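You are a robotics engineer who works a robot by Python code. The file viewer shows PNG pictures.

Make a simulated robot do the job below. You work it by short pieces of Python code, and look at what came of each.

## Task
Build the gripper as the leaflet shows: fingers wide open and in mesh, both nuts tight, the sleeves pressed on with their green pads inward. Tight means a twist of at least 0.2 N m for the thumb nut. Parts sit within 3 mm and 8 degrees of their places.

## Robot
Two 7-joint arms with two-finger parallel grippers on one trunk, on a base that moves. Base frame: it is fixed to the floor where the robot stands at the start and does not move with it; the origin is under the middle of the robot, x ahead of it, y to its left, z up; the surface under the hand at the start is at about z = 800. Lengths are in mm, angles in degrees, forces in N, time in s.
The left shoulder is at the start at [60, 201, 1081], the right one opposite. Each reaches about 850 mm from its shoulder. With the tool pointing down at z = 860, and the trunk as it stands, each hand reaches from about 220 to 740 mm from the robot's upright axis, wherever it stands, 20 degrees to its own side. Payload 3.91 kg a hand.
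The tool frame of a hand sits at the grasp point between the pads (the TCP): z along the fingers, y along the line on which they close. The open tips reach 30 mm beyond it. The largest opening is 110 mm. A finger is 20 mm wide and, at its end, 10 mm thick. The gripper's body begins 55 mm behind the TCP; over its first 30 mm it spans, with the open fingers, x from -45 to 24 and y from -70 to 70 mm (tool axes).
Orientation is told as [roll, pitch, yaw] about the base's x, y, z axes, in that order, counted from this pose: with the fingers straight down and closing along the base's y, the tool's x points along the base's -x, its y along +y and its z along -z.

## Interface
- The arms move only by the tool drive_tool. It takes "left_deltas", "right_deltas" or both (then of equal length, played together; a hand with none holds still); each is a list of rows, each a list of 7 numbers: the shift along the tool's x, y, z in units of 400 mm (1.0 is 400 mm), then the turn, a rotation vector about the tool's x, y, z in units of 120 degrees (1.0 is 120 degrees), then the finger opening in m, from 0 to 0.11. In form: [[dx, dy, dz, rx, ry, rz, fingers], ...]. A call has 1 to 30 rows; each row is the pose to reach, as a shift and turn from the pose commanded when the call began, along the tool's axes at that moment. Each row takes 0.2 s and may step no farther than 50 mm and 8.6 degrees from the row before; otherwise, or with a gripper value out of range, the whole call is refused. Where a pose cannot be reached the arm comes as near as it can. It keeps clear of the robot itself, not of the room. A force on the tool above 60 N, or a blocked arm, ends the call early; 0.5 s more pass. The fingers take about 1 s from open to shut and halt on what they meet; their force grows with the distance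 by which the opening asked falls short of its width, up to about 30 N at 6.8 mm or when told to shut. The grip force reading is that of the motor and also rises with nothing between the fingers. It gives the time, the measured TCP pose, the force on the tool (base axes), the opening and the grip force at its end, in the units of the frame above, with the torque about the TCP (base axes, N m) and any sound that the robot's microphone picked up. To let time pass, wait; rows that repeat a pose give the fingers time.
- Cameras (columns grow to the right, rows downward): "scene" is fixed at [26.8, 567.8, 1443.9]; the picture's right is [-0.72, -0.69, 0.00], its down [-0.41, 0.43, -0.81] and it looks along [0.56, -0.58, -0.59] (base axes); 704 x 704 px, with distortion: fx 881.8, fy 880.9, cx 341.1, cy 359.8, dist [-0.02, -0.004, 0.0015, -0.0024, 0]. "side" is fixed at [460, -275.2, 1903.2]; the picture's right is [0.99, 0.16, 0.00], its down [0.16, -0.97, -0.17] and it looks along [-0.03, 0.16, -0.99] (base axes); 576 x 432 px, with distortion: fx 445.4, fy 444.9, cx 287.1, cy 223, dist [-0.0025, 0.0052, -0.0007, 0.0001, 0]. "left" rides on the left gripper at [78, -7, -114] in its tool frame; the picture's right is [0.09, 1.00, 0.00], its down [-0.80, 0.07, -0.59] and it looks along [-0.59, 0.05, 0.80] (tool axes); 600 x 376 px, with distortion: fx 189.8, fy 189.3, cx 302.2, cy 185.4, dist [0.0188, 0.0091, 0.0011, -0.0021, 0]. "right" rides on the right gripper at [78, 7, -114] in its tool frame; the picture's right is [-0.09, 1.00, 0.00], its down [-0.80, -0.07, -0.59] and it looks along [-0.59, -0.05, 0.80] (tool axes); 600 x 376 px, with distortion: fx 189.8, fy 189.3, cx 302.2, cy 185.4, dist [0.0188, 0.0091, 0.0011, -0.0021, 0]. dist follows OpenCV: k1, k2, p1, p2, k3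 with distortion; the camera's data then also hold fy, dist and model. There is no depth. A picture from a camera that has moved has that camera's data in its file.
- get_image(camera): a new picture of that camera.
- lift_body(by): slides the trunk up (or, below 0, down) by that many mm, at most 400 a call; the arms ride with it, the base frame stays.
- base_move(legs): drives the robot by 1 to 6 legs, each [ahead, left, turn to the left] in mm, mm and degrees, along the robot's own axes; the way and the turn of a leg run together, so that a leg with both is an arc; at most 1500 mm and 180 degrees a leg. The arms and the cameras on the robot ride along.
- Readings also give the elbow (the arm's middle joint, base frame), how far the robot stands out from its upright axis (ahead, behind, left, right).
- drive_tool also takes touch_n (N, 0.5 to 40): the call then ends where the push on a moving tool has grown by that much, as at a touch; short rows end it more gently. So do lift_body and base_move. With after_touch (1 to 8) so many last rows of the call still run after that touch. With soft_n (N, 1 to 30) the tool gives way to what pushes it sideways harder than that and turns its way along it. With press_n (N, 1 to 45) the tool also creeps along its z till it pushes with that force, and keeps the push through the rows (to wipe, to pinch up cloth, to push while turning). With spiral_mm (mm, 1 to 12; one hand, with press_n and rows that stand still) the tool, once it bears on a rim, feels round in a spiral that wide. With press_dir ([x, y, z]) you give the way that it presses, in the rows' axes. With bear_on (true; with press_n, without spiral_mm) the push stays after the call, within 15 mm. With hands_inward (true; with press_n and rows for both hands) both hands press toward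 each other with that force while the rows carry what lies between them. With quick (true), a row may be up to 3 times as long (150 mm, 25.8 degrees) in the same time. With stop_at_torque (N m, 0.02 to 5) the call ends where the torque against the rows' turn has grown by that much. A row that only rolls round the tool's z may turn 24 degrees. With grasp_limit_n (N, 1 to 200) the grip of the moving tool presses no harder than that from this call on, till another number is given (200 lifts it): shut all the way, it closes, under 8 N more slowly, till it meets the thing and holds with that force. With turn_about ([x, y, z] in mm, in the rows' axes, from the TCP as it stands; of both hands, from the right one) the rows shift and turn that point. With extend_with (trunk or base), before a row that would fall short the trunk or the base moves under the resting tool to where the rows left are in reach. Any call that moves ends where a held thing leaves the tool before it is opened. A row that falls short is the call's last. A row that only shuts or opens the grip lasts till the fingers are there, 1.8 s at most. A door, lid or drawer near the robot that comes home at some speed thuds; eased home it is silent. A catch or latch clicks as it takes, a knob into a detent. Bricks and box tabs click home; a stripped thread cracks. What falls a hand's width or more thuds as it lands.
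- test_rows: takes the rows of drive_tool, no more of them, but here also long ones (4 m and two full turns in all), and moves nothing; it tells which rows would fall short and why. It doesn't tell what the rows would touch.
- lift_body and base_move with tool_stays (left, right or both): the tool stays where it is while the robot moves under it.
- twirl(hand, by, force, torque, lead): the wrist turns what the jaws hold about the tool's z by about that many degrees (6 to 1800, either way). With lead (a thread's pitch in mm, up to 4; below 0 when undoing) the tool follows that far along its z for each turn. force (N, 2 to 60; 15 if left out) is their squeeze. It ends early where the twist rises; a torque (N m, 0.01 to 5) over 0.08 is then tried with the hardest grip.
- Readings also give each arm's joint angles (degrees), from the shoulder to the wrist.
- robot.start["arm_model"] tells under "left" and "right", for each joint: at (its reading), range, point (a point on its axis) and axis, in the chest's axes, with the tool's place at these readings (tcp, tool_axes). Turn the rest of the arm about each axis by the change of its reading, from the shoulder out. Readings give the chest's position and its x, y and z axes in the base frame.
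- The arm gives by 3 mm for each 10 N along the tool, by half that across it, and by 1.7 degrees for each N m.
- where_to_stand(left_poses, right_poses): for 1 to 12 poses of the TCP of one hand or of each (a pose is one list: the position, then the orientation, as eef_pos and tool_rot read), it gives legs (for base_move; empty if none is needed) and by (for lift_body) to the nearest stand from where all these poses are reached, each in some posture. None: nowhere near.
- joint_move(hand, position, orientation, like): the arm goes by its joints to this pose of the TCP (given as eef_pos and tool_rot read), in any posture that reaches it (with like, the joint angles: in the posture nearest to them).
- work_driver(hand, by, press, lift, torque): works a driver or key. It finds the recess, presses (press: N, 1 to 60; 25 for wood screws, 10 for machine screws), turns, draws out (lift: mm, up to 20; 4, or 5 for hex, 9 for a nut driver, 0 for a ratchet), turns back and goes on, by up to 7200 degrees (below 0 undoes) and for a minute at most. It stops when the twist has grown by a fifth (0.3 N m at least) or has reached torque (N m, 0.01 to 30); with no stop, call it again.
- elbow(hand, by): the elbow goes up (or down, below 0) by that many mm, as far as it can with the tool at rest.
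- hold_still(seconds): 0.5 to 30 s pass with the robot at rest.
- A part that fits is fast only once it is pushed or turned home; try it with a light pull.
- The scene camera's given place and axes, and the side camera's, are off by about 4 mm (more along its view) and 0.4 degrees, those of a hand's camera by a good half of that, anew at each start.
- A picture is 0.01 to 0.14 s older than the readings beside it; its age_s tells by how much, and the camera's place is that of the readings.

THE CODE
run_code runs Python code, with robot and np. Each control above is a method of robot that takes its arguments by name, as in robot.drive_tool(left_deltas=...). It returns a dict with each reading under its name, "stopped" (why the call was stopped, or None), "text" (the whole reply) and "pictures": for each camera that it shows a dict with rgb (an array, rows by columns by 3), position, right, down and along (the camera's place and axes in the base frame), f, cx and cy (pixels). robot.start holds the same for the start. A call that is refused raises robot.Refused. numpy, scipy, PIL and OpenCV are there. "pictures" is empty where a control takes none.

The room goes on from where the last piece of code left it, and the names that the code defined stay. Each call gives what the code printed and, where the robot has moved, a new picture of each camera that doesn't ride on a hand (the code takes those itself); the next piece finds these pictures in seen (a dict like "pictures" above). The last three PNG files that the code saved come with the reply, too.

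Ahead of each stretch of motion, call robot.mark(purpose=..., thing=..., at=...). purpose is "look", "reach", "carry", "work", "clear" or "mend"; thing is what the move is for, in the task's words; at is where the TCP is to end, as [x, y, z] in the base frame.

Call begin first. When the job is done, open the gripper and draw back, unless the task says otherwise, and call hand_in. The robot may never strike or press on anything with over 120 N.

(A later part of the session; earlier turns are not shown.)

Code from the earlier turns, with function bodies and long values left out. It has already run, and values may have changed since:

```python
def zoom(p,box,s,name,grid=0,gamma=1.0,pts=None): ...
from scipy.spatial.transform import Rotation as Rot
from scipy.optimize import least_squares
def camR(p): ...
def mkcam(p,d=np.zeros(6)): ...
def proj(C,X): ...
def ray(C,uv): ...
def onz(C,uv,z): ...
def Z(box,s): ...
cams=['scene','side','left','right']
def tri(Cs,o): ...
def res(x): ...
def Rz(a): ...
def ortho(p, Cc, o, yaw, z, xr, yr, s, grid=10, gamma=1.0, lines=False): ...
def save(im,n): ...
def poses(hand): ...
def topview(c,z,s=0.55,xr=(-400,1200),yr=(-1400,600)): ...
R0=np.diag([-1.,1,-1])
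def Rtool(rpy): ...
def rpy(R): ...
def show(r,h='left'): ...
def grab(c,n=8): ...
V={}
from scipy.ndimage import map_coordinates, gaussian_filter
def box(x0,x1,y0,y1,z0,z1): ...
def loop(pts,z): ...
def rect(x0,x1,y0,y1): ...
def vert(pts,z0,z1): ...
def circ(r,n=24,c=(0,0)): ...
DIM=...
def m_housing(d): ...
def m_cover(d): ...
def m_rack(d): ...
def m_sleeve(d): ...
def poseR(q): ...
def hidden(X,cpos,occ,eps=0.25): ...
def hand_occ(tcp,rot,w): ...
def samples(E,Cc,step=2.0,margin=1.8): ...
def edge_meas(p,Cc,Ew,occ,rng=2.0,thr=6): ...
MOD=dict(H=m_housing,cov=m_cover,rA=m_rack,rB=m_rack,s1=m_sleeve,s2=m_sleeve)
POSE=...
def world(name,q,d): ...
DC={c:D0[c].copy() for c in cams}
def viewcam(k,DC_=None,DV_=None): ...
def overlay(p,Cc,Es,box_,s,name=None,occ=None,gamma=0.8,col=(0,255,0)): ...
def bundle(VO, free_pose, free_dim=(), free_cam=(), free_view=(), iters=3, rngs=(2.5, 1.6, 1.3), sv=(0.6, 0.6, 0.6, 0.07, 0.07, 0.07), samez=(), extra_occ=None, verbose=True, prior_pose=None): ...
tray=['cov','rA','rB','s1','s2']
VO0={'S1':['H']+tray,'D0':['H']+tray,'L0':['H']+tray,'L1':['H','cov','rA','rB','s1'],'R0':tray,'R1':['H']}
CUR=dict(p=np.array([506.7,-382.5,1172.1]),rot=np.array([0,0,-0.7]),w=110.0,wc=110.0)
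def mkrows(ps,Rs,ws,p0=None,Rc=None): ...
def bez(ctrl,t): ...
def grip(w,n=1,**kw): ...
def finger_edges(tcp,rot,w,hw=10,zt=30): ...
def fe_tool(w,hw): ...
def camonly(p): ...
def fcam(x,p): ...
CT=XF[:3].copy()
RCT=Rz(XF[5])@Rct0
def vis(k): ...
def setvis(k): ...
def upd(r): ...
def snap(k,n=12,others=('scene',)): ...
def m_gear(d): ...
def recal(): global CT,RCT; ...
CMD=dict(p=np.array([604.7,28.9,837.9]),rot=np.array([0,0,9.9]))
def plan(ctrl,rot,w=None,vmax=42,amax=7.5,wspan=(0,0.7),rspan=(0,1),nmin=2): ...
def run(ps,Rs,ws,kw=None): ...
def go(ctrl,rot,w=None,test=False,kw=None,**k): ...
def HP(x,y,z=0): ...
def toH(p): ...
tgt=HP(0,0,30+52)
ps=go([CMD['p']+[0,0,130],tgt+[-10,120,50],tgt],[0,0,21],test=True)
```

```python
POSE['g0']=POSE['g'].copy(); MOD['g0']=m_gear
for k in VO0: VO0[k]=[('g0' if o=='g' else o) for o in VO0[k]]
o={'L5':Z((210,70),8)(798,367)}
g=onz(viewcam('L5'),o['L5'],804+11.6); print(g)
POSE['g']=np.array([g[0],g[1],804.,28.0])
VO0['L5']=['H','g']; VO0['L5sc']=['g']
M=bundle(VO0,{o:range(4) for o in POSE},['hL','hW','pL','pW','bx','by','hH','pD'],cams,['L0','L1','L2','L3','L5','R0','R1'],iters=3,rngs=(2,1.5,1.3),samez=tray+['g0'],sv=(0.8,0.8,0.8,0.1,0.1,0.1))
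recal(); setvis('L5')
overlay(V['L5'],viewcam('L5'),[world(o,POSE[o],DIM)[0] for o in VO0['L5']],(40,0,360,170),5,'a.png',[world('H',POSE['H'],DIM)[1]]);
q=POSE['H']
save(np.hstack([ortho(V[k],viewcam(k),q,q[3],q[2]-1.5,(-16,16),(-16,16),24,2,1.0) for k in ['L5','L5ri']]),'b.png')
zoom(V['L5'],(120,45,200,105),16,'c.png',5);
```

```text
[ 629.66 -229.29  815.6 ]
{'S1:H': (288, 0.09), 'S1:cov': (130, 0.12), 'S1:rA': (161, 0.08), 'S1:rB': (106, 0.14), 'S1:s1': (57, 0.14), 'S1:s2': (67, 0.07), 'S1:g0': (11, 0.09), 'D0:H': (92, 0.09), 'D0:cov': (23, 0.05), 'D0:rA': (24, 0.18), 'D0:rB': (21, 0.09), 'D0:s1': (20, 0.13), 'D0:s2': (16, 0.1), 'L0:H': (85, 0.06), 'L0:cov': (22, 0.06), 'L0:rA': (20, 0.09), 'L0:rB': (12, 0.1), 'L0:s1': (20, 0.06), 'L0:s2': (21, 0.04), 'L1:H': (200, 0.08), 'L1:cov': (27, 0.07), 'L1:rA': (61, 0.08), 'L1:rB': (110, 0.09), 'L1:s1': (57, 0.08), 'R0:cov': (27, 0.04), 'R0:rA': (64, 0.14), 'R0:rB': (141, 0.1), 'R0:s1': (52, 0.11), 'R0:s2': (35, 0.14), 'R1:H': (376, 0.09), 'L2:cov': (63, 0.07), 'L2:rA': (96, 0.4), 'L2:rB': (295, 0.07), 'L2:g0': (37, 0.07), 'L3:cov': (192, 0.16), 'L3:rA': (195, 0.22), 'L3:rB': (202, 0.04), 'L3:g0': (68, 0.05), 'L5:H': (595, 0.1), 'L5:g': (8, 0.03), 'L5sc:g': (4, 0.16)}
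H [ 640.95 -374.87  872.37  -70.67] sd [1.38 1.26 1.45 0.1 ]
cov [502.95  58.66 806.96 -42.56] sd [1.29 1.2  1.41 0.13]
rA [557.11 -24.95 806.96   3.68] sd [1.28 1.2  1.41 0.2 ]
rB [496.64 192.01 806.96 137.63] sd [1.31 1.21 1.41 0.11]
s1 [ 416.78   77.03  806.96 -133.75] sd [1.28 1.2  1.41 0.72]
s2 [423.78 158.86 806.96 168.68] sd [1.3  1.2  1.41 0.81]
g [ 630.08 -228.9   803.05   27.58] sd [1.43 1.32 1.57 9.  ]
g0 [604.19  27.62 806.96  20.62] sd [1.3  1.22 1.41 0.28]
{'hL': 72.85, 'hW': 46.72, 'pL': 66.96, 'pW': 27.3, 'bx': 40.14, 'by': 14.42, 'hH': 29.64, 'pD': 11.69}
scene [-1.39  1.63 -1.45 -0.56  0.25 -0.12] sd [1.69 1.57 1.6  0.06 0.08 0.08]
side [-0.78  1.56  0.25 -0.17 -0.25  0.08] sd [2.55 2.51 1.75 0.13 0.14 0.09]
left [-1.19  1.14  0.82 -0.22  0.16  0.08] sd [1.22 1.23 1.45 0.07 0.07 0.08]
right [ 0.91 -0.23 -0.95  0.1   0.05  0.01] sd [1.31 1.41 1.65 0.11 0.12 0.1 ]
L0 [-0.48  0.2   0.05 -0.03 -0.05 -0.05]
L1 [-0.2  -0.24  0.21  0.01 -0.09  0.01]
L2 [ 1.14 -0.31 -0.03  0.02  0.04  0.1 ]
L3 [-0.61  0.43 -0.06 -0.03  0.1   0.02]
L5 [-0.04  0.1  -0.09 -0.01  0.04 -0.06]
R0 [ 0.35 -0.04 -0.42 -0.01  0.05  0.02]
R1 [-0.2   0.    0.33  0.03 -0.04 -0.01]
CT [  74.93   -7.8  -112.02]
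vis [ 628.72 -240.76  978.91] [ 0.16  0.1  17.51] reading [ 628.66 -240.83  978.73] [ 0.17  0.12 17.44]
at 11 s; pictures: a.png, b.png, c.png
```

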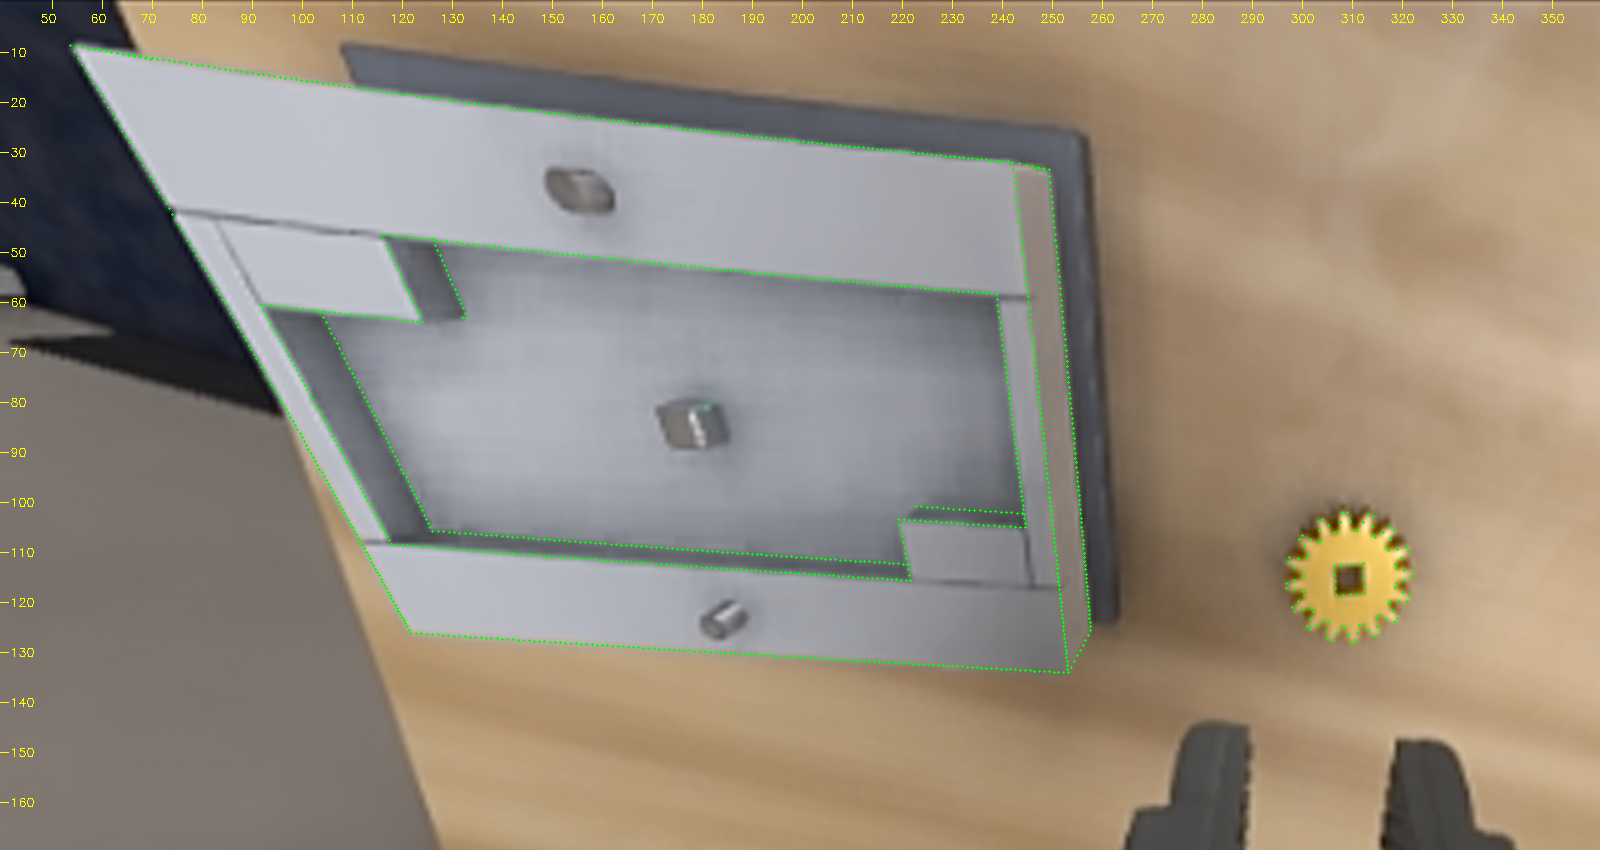

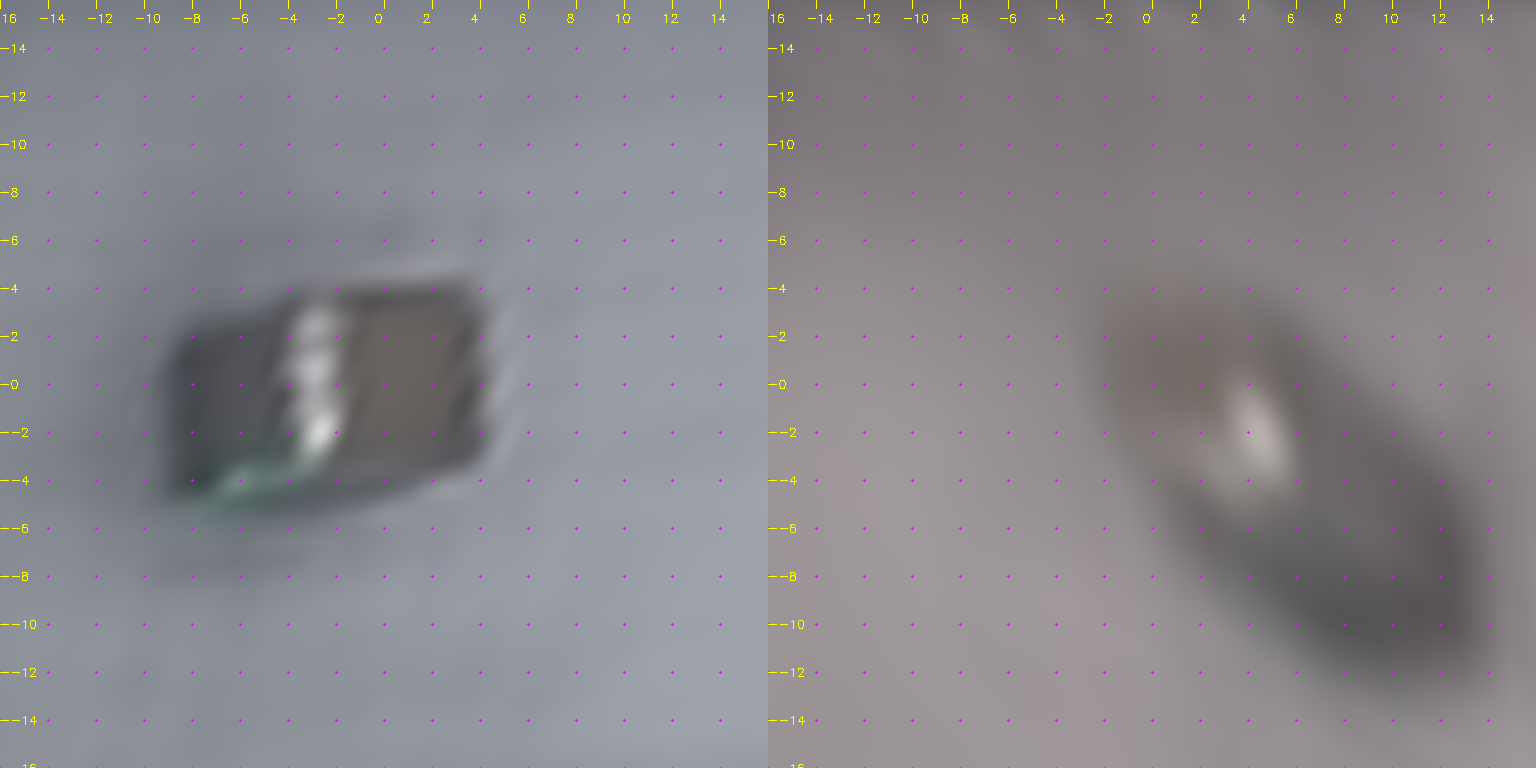

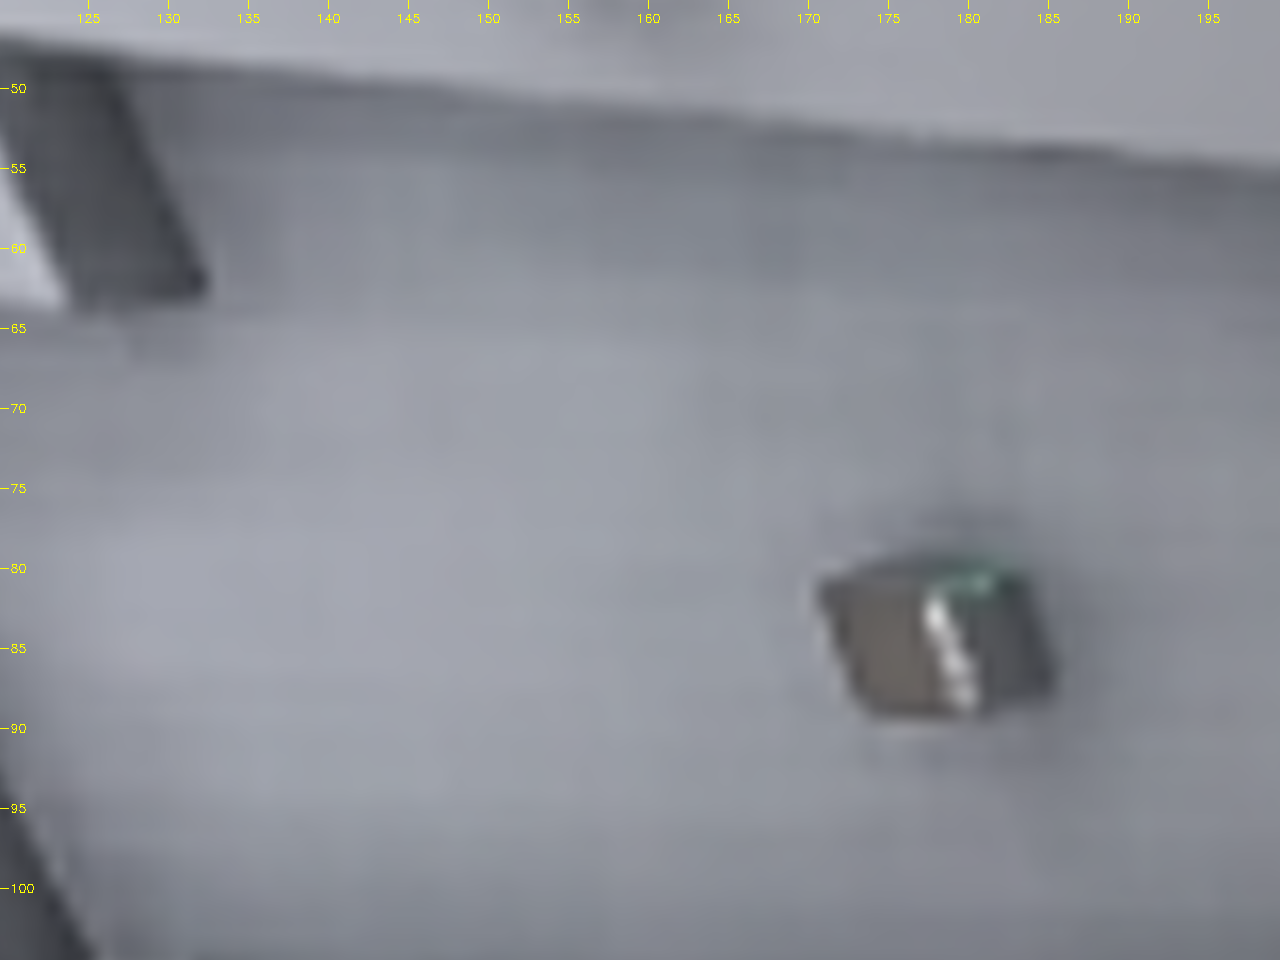

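```python
def gear_phase(k,c,z,mask=None,r0=14.5,r1=17.3):
    # phase of the 16 teeth (deg, world) from the top face's brightness
    a=np.radians(np.arange(0,360,1.0)); rr=np.arange(r0,r1,0.4)
    X=np.stack([c[0]+rr[:,None]*np.cos(a),c[1]+rr[:,None]*np.sin(a),z+0*rr[:,None]*a],-1); uv=proj(viewcam(k),X)
    f=V[k]['fl']; ch=f[...,0]+f[...,1]-1.0*f[...,2]
    v=map_coordinates(ch,[uv[...,1],uv[...,0]],order=3).mean(0); from scipy.ndimage import uniform_filter1d
    v=v-uniform_filter1d(v,45,mode='wrap'); w=np.ones(360) if mask is None else mask(np.degrees(a))*1.0
    return np.degrees(np.angle((v*w*np.exp(16j*a)).sum()))/16
q=POSE['g']; print(gear_phase('L5',q,q[2]+11.66)+22.5, gear_phase('L3',POSE['g0'],POSE['g0'][2]+11.66)+22.5)
save(np.hstack([ortho(V[k],viewcam(k),q,27.6,q[2]+11.66,(-25,25),(-25,25),14,5,0.9) for k in ['L5','L5sc']]),'a.png')
print('table corner',tri({k:viewcam(k) for k in ['S1','L1','R0']},dict(S1=np.array([657.,264.5]),L1=np.array([229.8,44.2]),R0=np.array([200.7,126.8]))))
print(toH(q))
```

```text
28.2228363234437 20.578976340375807
table corner [ 445.97 -536.11  799.95]
[-141.34   38.06  -69.32]
at 11 s; pictures: a.png
```

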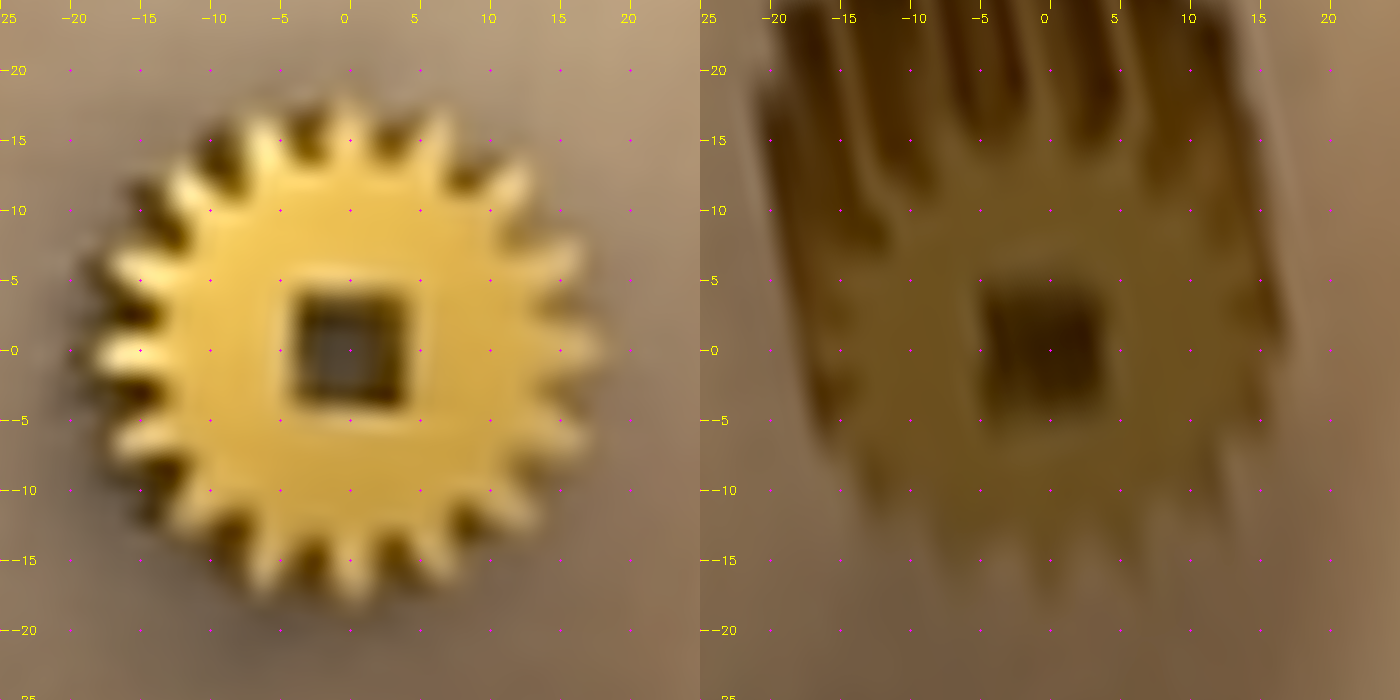

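```python
CMD.update(p=CUR['p'].copy(),rot=CUR['rot'].copy())
q=POSE['g']; q[3]=28.2
robot.mark(purpose='mend',thing='gear',at=[630,-229,831])
go([[q[0],q[1],900],[q[0],q[1],834.3]],[0,0,28.2-11.25],48,vmax=32,wspan=(0,0.5))
snap('L6',12,('scene','right'))
def fitview(k,objs,free={},rngs=(3,1.8,1.3),extra={},**kw):
    VO={k:objs}; VO.update(extra)
    M=bundle(VO,free,(),(),[k],iters=len(rngs),rngs=rngs,sv=(0.8,0.8,0.8,0.1,0.1,0.1),**kw); setvis(k); print('   err vs cmd',CUR['p']-CMD['p'],CUR['rot']-CMD['rot']); return M
def inhand(o,k):
    p,Rt=vis(k); q=POSE[o]; print(o,'in tool',Rt.T@(q[:3]-p),'yaw rel',q[3]-rpy(Rt)[2]); return Rt.T@(q[:3]-p)
fitview('L6',['H','g'],{'g':range(4)},extra={'L5':['g'],'L5sc':['g']}); inhand('g','L6')
overlay(V['L6'],viewcam('L6'),[world(o,POSE[o],DIM)[0] for o in ['H','g']],(0,0,400,220),4,'a.png',[world('H',POSE['H'],DIM)[1]]);
```

```text
t 14.0 stop None pos [630.4, -228.7, 830.4] rot [-0.1, 0.1, 17.5] F [-0.1, 0.8, -0.4] T [-0.02, 0.0, 0.04] w 47.9 gf 0.1
   >> left joints allow a turn about the tool's z of: [230.0, -200.0]
   cam-derived [ 630.44 -228.74  831.96] [-0.12  0.1  17.52]
   err vs cmd [ 0.36  0.16 -2.34] [-0.12  0.1   0.57]
{'L6:H': (493, 0.16), 'L6:g': (61, 0.06), 'L5:g': (8, 0.2), 'L5sc:g': (4, 0.18)}
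g [ 629.66 -229.07  802.88   28.48] sd [0.35 0.19 0.58 0.49]
L6 [-0.45 -0.05 -1.31 -0.    0.03  0.01]
vis [ 629.84 -229.4   832.99] [-0.09  0.1  17.52] reading [ 630.44 -228.74  831.96] [-0.12  0.1  17.52]
   err vs cmd [-0.24 -0.51 -1.31] [-0.09  0.1   0.57]
g in tool [ 0.02  0.42 30.11] yaw rel 10.956283921538379
at 14 s; pictures: scene, side, a.png
```

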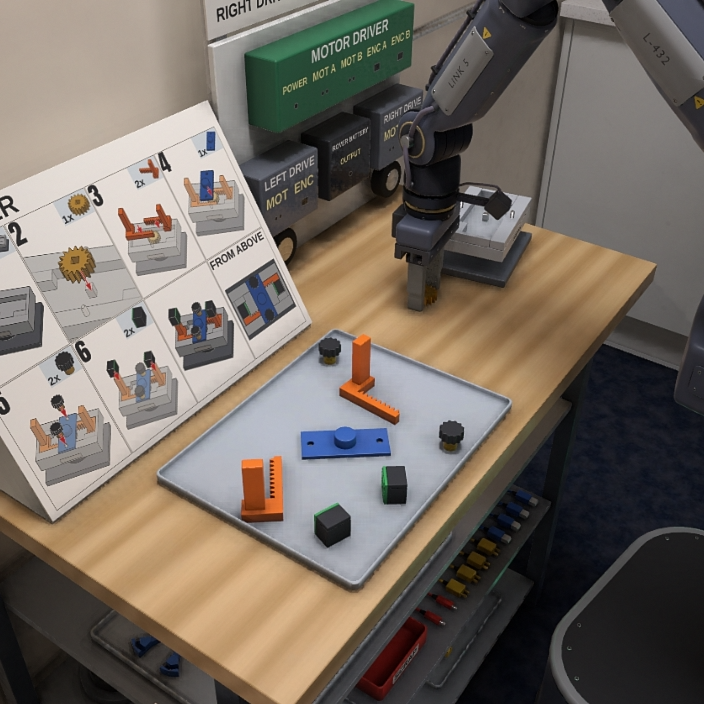

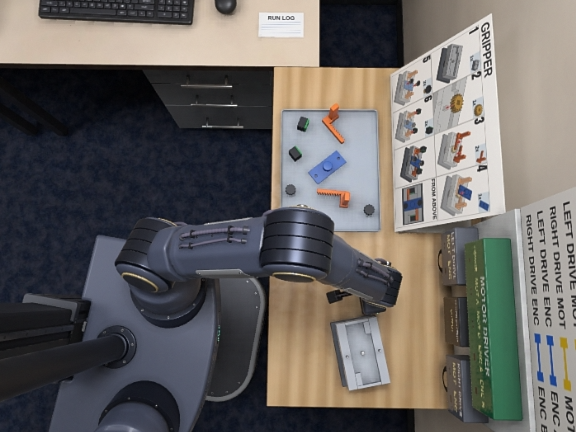

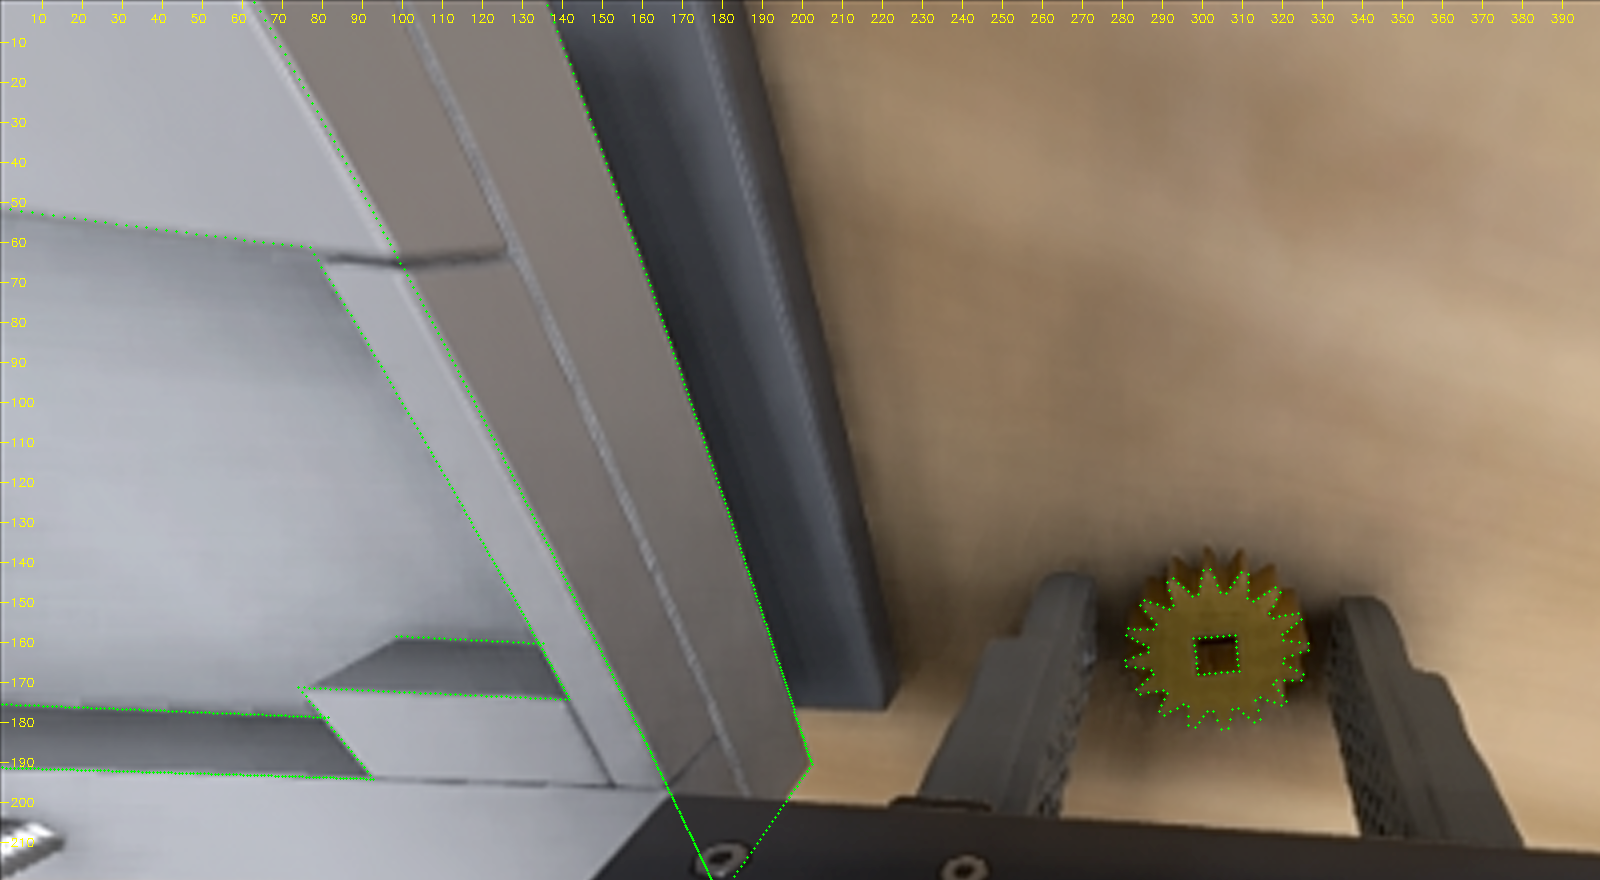

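```python
CMD['p']=CMD['p']+np.array([-0.2,-0.4,-0.8]); CMD['rot'][2]+=0.4
grip(0)
snap('L7',12,())
def gear_in_cam(k,guess=(0,0,30),yaw=11.25,free_z=True,verbose=True):
    # pose of the gear in the tool frame, from the hand picture alone
    Cc=camonly(V[k]); Cc['c']=CT; Cc['R']=RCT
    def Ew(x):
        E,_=m_gear(DIM); return (E@Rz(x[3]).T)@R0+x[:3]
    x=np.array([*guess,yaw],float); x0=x.copy()
    for rng in (2.2,1.5,1.3):
        idx,ts,m,n,w=edge_meas(V[k],Cc,Ew(x),[],rng,4)
        def rs(x):
            E=Ew(x); X=E[idx,0]*(1-ts[:,None])+E[idx,1]*ts[:,None]; return np.r_[((proj(Cc,X)-m)*n).sum(1)*w/0.2,(x[2]-x0[2])/(5 if free_z else 0.01)]
        s=least_squares(rs,x,loss='cauchy'); x=s.x
    if verbose: print(k,'gear in tool',x,'pixel',proj(Cc,x[:3]-[0,0,DIM['gt']]),len(idx),round(s.cost,1))
    return x
gear_in_cam('L4'); gear_in_cam('L6'); gear_in_cam('L7')
go([CMD['p']+[0,0,22]],CMD['rot'],vmax=10)
snap('L8',12,('scene',)); gear_in_cam('L8')
save(np.hstack([zoom(V[k],(270,125,340,195),10,None,10,0.7) for k in ['L7','L8']]),'a.png')
```

```text
t 15.2 stop None pos [630.3, -228.9, 830.9] rot [0.1, -0.1, 17.1] F [-0.7, -0.3, 1.2] T [-0.03, 0.04, 0.0] w 34.9 gf 30.2
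   >> left joints allow a turn about the tool's z of: [230.0, -200.0]
   cam-derived [ 632.2  -230.88  832.99] [ 0.11 -0.13 17.2 ]
L4 gear in tool [ 0.54 -0.08 30.72 10.45] pixel [303.12 162.34] 65 7.6
L6 gear in tool [ 0.24  0.39 29.8  10.96] pixel [303.69 163.3 ] 68 5.5
L7 gear in tool [-0.27 -0.01 31.03 11.37] pixel [303.11 163.04] 66 6.9
t 16.2 stop None pos [630.3, -227.6, 853.4] rot [0.1, -0.1, 17.1] F [-0.5, 0.1, -1.6] T [0.0, 0.01, -0.01] w 34.9 gf 30.0
   >> left joints allow a turn about the tool's z of: [230.0, -200.0]
   cam-derived [ 628.91 -229.34  854.68] [ 0.13 -0.2  17.02]
   err vs cmd [-0.97 -0.05 -0.82] [ 0.13 -0.2  -0.33]
L8 gear in tool [-0.87  0.04 32.02 11.37] pixel [303.09 163.07] 57 7.0
at 16 s; pictures: scene, side, a.png
```

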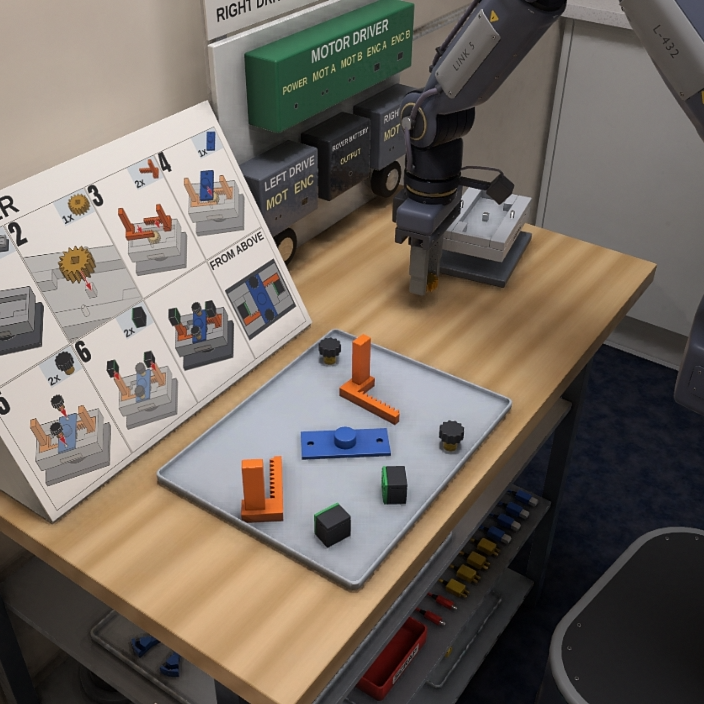

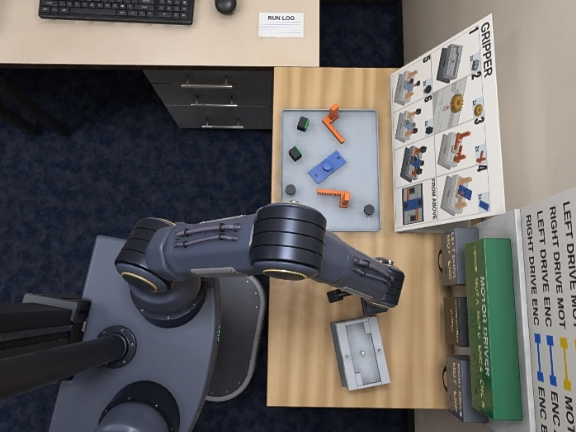

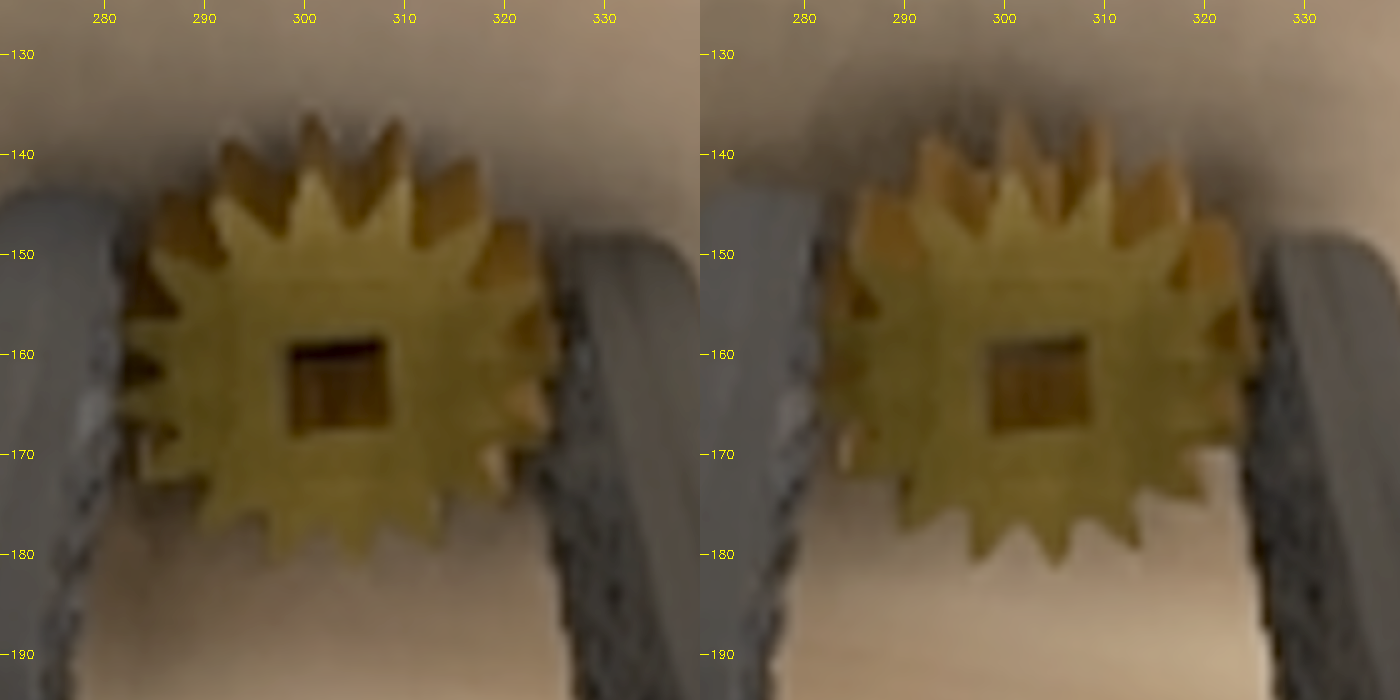

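```python
robot.mark(purpose='carry',thing='gear',at=[641,-375,888])
yawH=POSE['H'][3]+90
tgt=HP(0,0,30+12)
ctrl=[CMD['p']+[0,0,95],HP(-60,0,30+40),tgt]
ps=go(ctrl,[0,0,yawH-11.37],test=True,vmax=24); print(np.array([toH(p)-[0,0,30] for p in ps]))
go(ctrl,[0,0,yawH-11.37],vmax=24)
snap('L9',16,('scene','right'))
gear_in_cam('L9',free_z=False,guess=(0,0,30.3))
def gear_occ(k): 
    p=V[k]; return [(Rtool(p['rot']),p['tcp'],[box(-19,19,-19,19,17,31)])]
fitview('L9',['H'],extra_occ={'L9':gear_occ('L9')}); print(toH(CUR['p']),CUR['rot'][2]-yawH)
overlay(V['L9'],viewcam('L9'),[world('H',POSE['H'],DIM)[0]],(190,60,420,215),7,'a.png',[world('H',POSE['H'],DIM)[1]]);
```

```text
11 every row is in reach
[[-140.91   37.68  -40.61]
 [-139.45   37.01  -25.51]
 [-133.53   34.41   -4.6 ]
 [-121.53   29.43   13.42]
 [-103.94   22.71   25.21]
 [ -83.4    15.7    30.26]
 [ -61.98    9.45   30.18]
 [ -40.54    4.47   26.46]
 [ -19.78    1.2    20.18]
 [  -5.7     0.11   14.57]
 [   0.      0.     12.  ]]
t 18.8 stop None pos [643.2, -373.5, 912.5] rot [-0.3, 0.0, 7.9] F [-0.1, 0.5, -1.3] T [0.03, 0.0, 0.01] w 34.9 gf 29.6
   >> left joints allow a turn about the tool's z of: [240.0, -190.0]
   cam-derived [ 642.36 -373.32  913.86] [-0.22 -0.06  7.91]
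   err vs cmd [ 1.41  1.55 -0.51] [-0.22 -0.06 -0.05]
L9 gear in tool [ 0.16  0.02 30.3  11.28] pixel [303.21 163.04] 59 10.6
{'L9:H': (463, 0.16)}
L9 [ 0.37  0.2  -2.19 -0.06  0.02  0.03]
vis [ 641.26 -373.12  915.82] [-0.18 -0.12  7.9 ] reading [ 642.36 -373.32  913.86] [-0.22 -0.06  7.91]
   err vs cmd [0.3  1.75 1.45] [-0.18 -0.12 -0.07]
[-1.55  0.86 43.45] -11.435794142794567
at 19 s; pictures: scene, side, a.png
```

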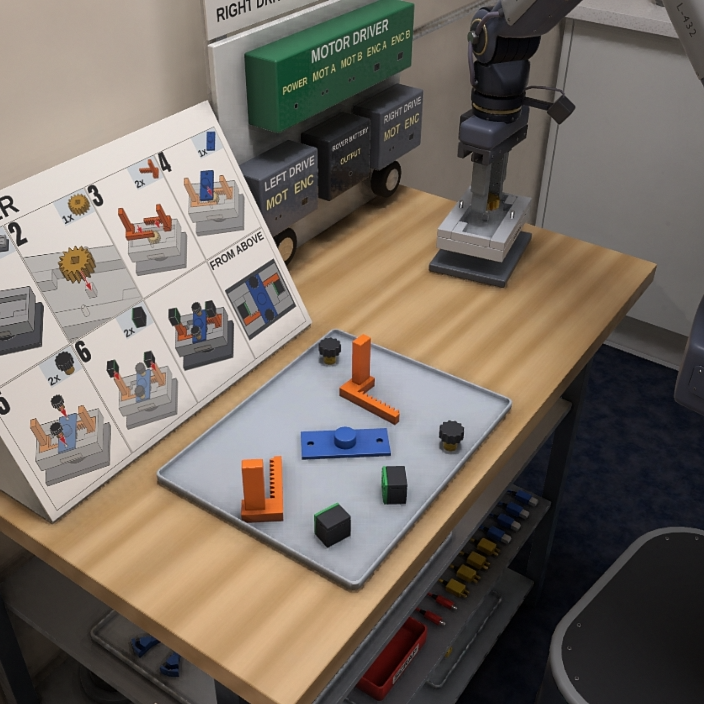

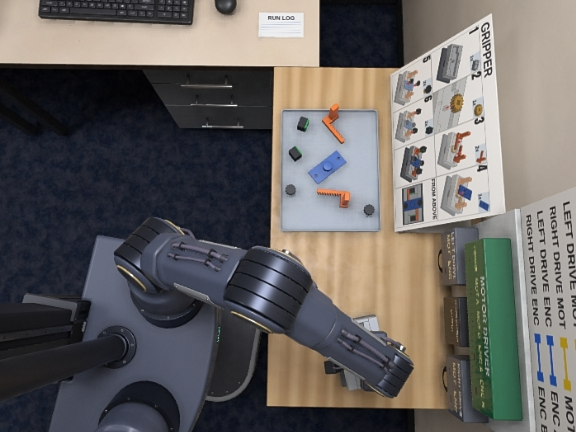

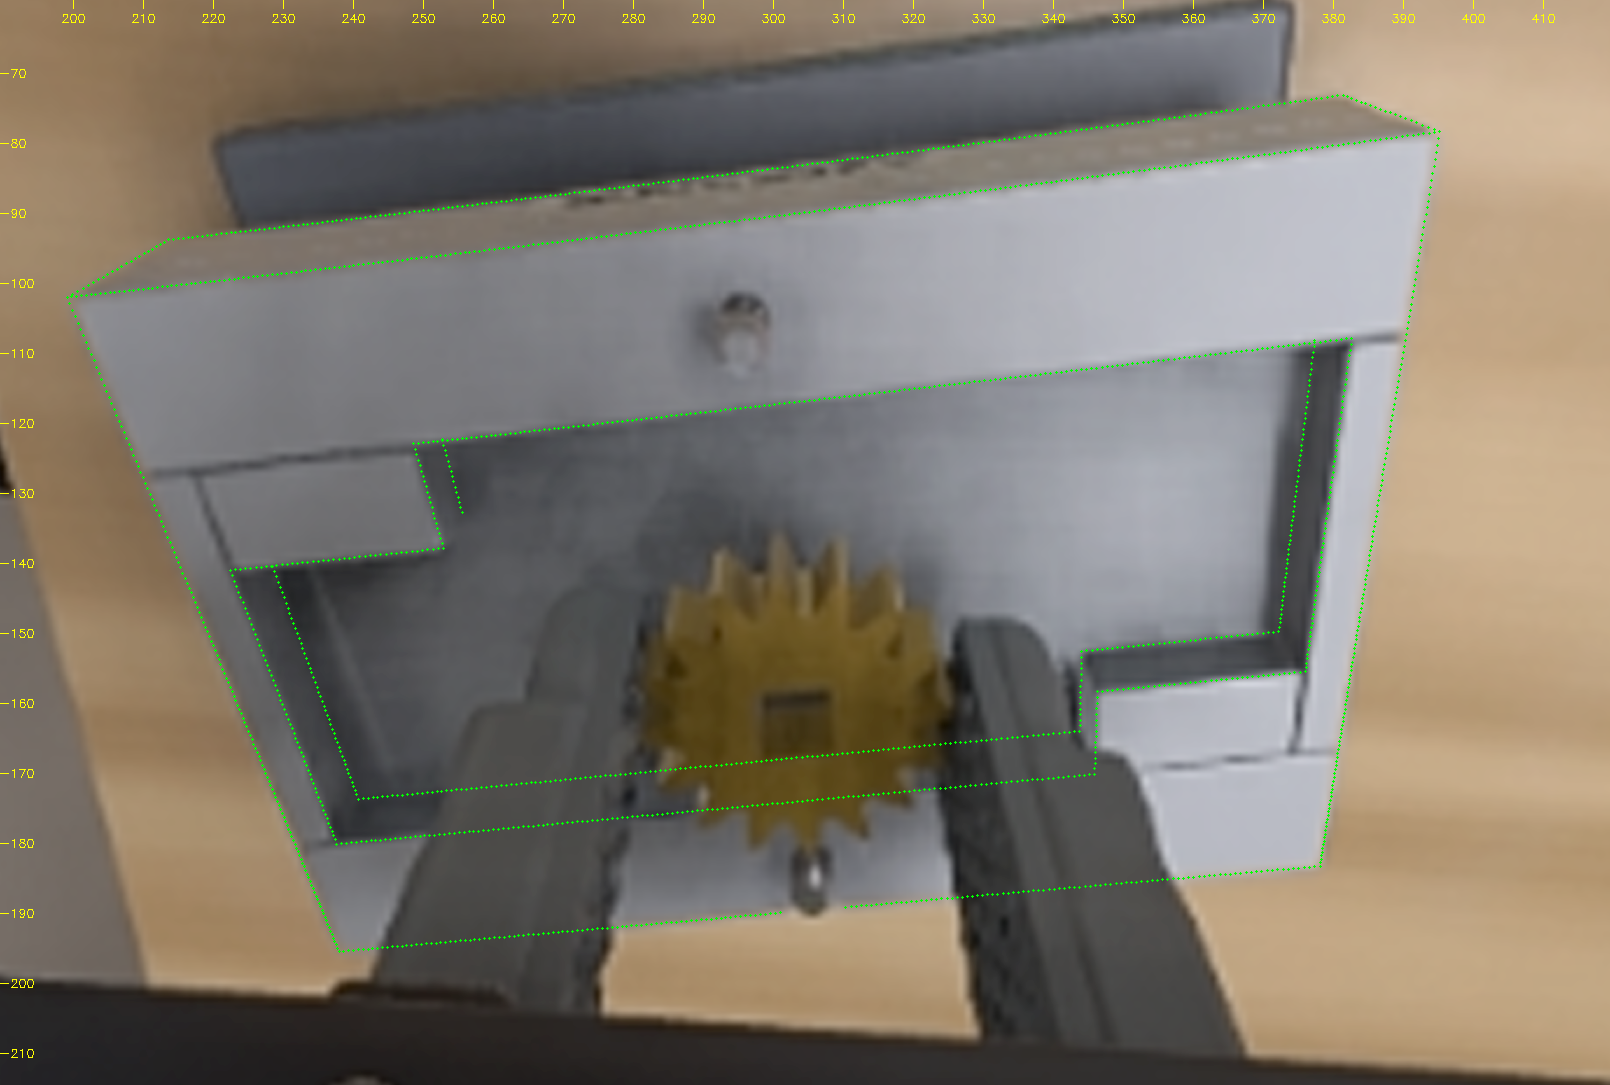

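```python
def gear_tool_edges(p,Rt,x=(0.16,0,30.3,11.3),bottom=True):
    E,_=m_gear(DIM); Es=[E]
    if bottom: Es.append(E[:32]-[0,0,DIM['gt']])
    E=np.concatenate(Es); return ((E@Rz(x[3]).T)@R0+np.array(x[:3]))@Rt.T+p
def fing(p,Rt,w): return finger_edges(p,rpy(Rt),w+1.45,9.73)
p,Rt=vis('L9'); EH,oH=world('H',POSE['H'],DIM)
overlay(V['L9sc'],viewcam('L9sc'),[EH,fing(p,Rt,34.9),gear_tool_edges(p,Rt,bottom=False)],(430,150,540,250),12,'a.png',[oH],0.7)
overlay(V['L9ri'],viewcam('L9ri'),[EH,fing(p,Rt,34.9),gear_tool_edges(p,Rt,bottom=False)],(450,90,590,190),10,'b.png',[oH],0.7);
```

```text
at 19 s; pictures: a.png, b.png
```

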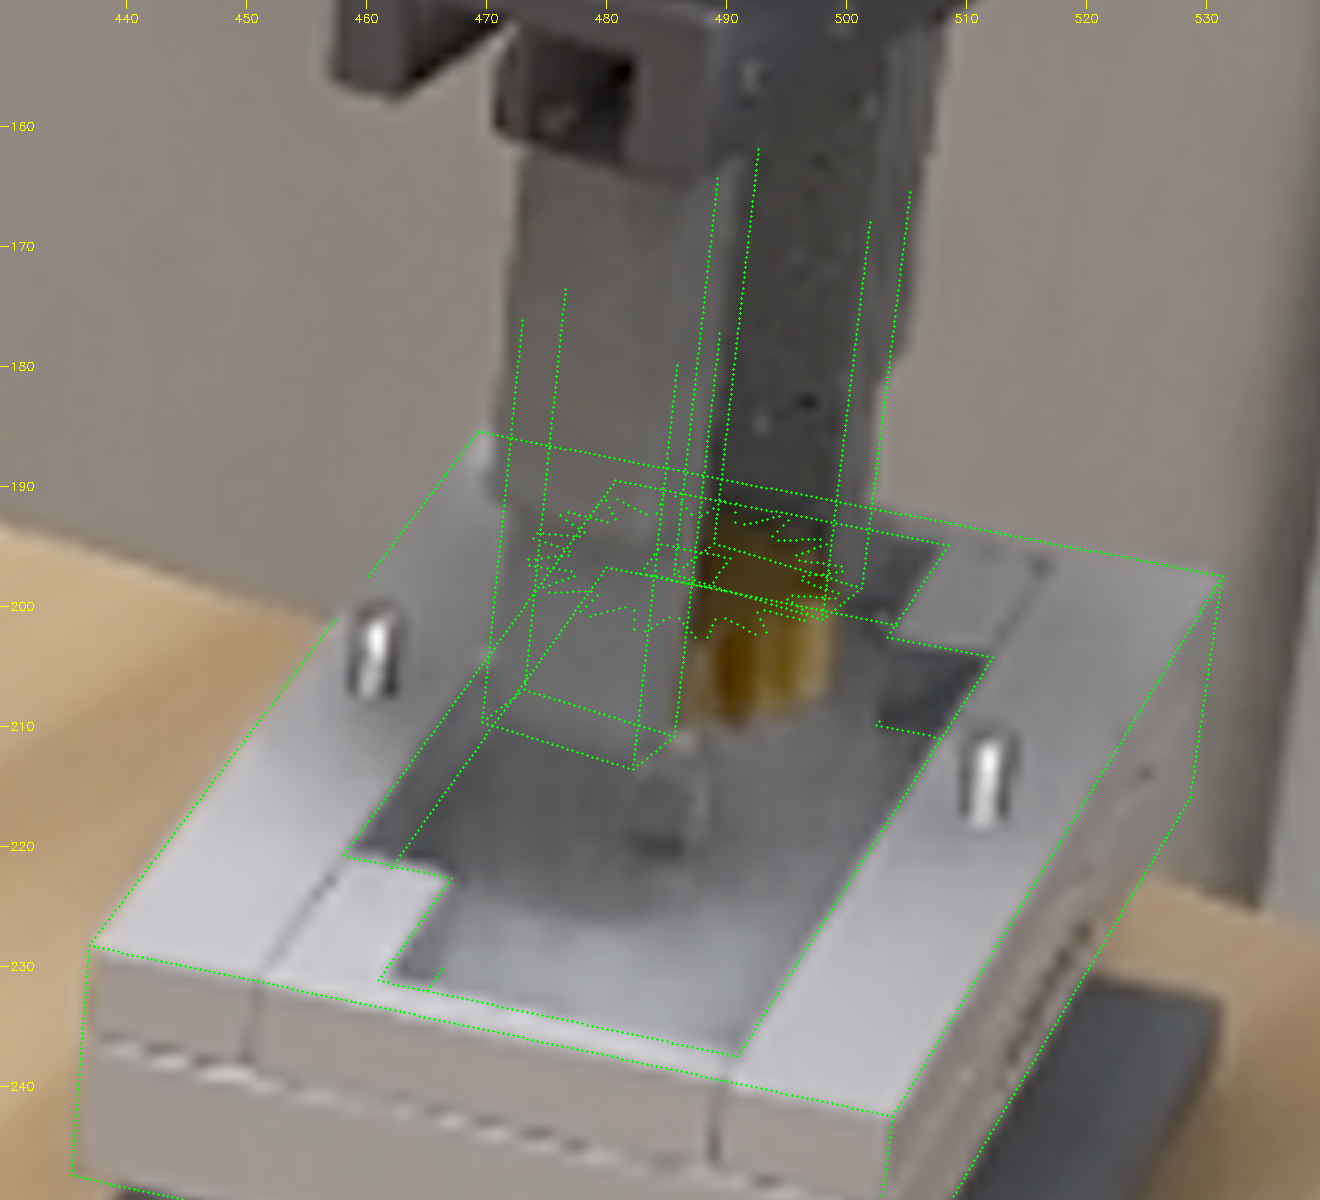

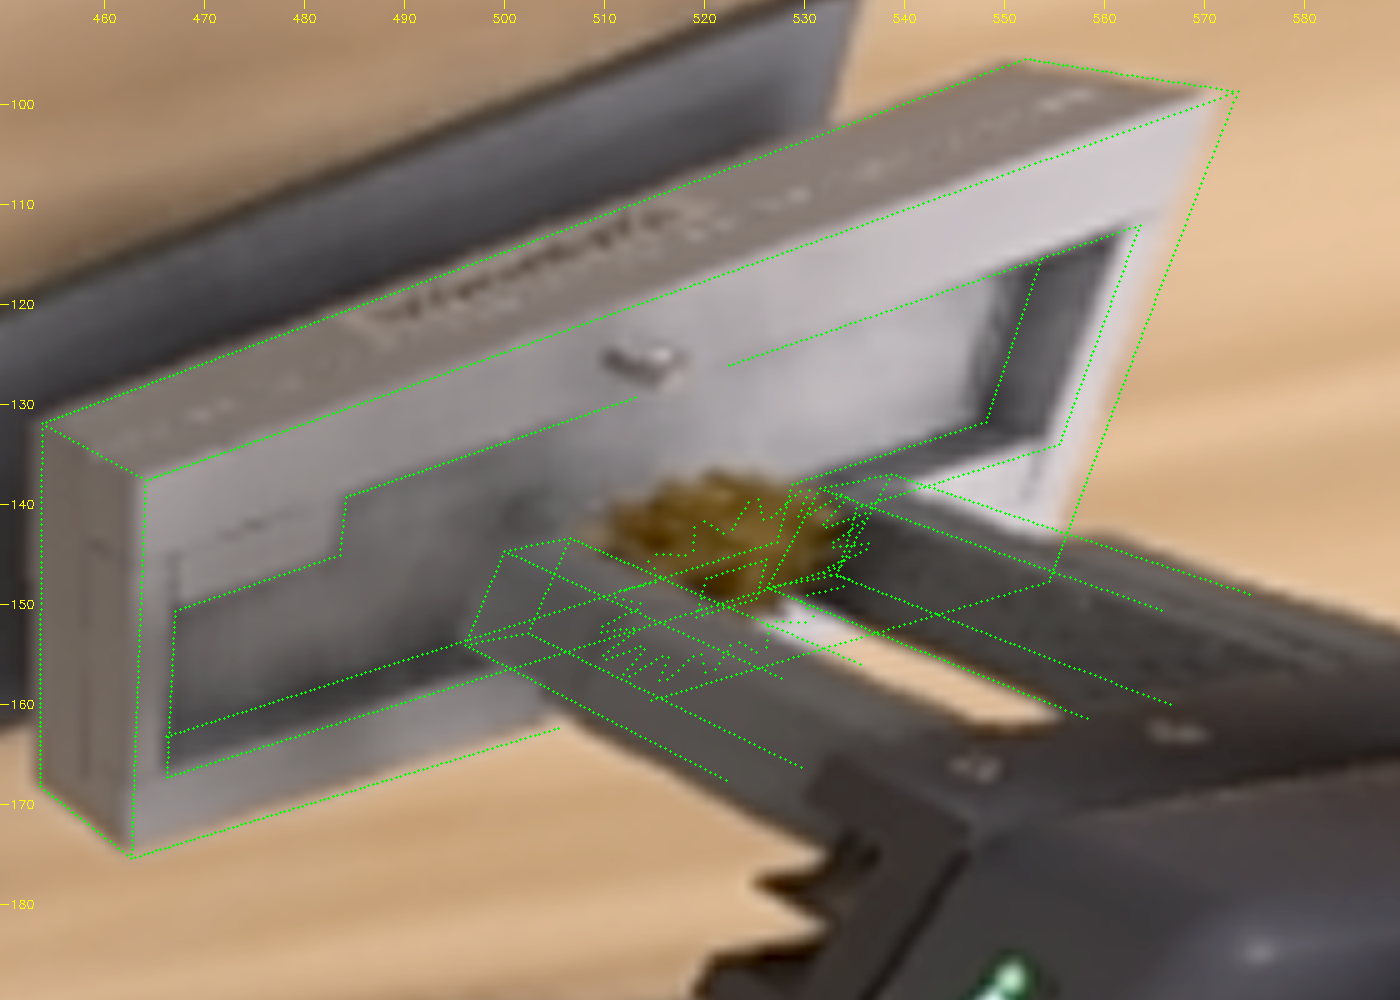

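```python
def dH(v): return Rz(POSE['H'][3])@np.array(v,float)
go([CMD['p']+dH([1.1,-0.8,-10.8])],CMD['rot']+[0.1,0.1,0.1],vmax=5)
snap('L10',16,('scene',))
gear_in_cam('L10',free_z=False,guess=(0,0,30.3))
fitview('L10',['H'],extra_occ={'L10':gear_occ('L10')}); p,Rt=vis('L10'); print(toH(CUR['p']),CUR['rot'][2]-yawH, 'gear bottom',toH(p+Rt@[0.16,0,30.3]))
overlay(V['L10'],viewcam('L10'),[world('H',POSE['H'],DIM)[0]],(190,60,420,215),7,'a.png',[world('H',POSE['H'],DIM)[1]]);
```

```text
t 19.8 stop None pos [641.7, -376.0, 901.7] rot [0.0, 0.3, 7.9] F [0.3, -0.6, -0.8] T [0.02, 0.0, 0.01] w 34.9 gf 29.8
   >> left joints allow a turn about the tool's z of: [240.0, -190.0]
   cam-derived [ 641.11 -375.48  902.28] [0.12 0.18 7.87]
   err vs cmd [ 0.55  0.69 -1.29] [ 0.02  0.08 -0.2 ]
L10 gear in tool [ 0.11 -0.06 30.3  11.3 ] pixel [303.1  163.08] 61 9.0
{'L10:H': (473, 0.18)}
L10 [-0.26 -0.06 -1.64 -0.1   0.02 -0.08]
vis [ 640.36 -375.89  903.7 ] [0.09 0.07 7.94] reading [ 641.11 -375.48  902.28] [0.12 0.18 7.87]
   err vs cmd [-0.2   0.28  0.13] [-0.01 -0.03 -0.12]
[ 0.77 -0.9  31.33] -11.391171926975737 gear bottom [ 0.68 -1.08  1.03]
at 20 s; pictures: scene, side, a.png
```

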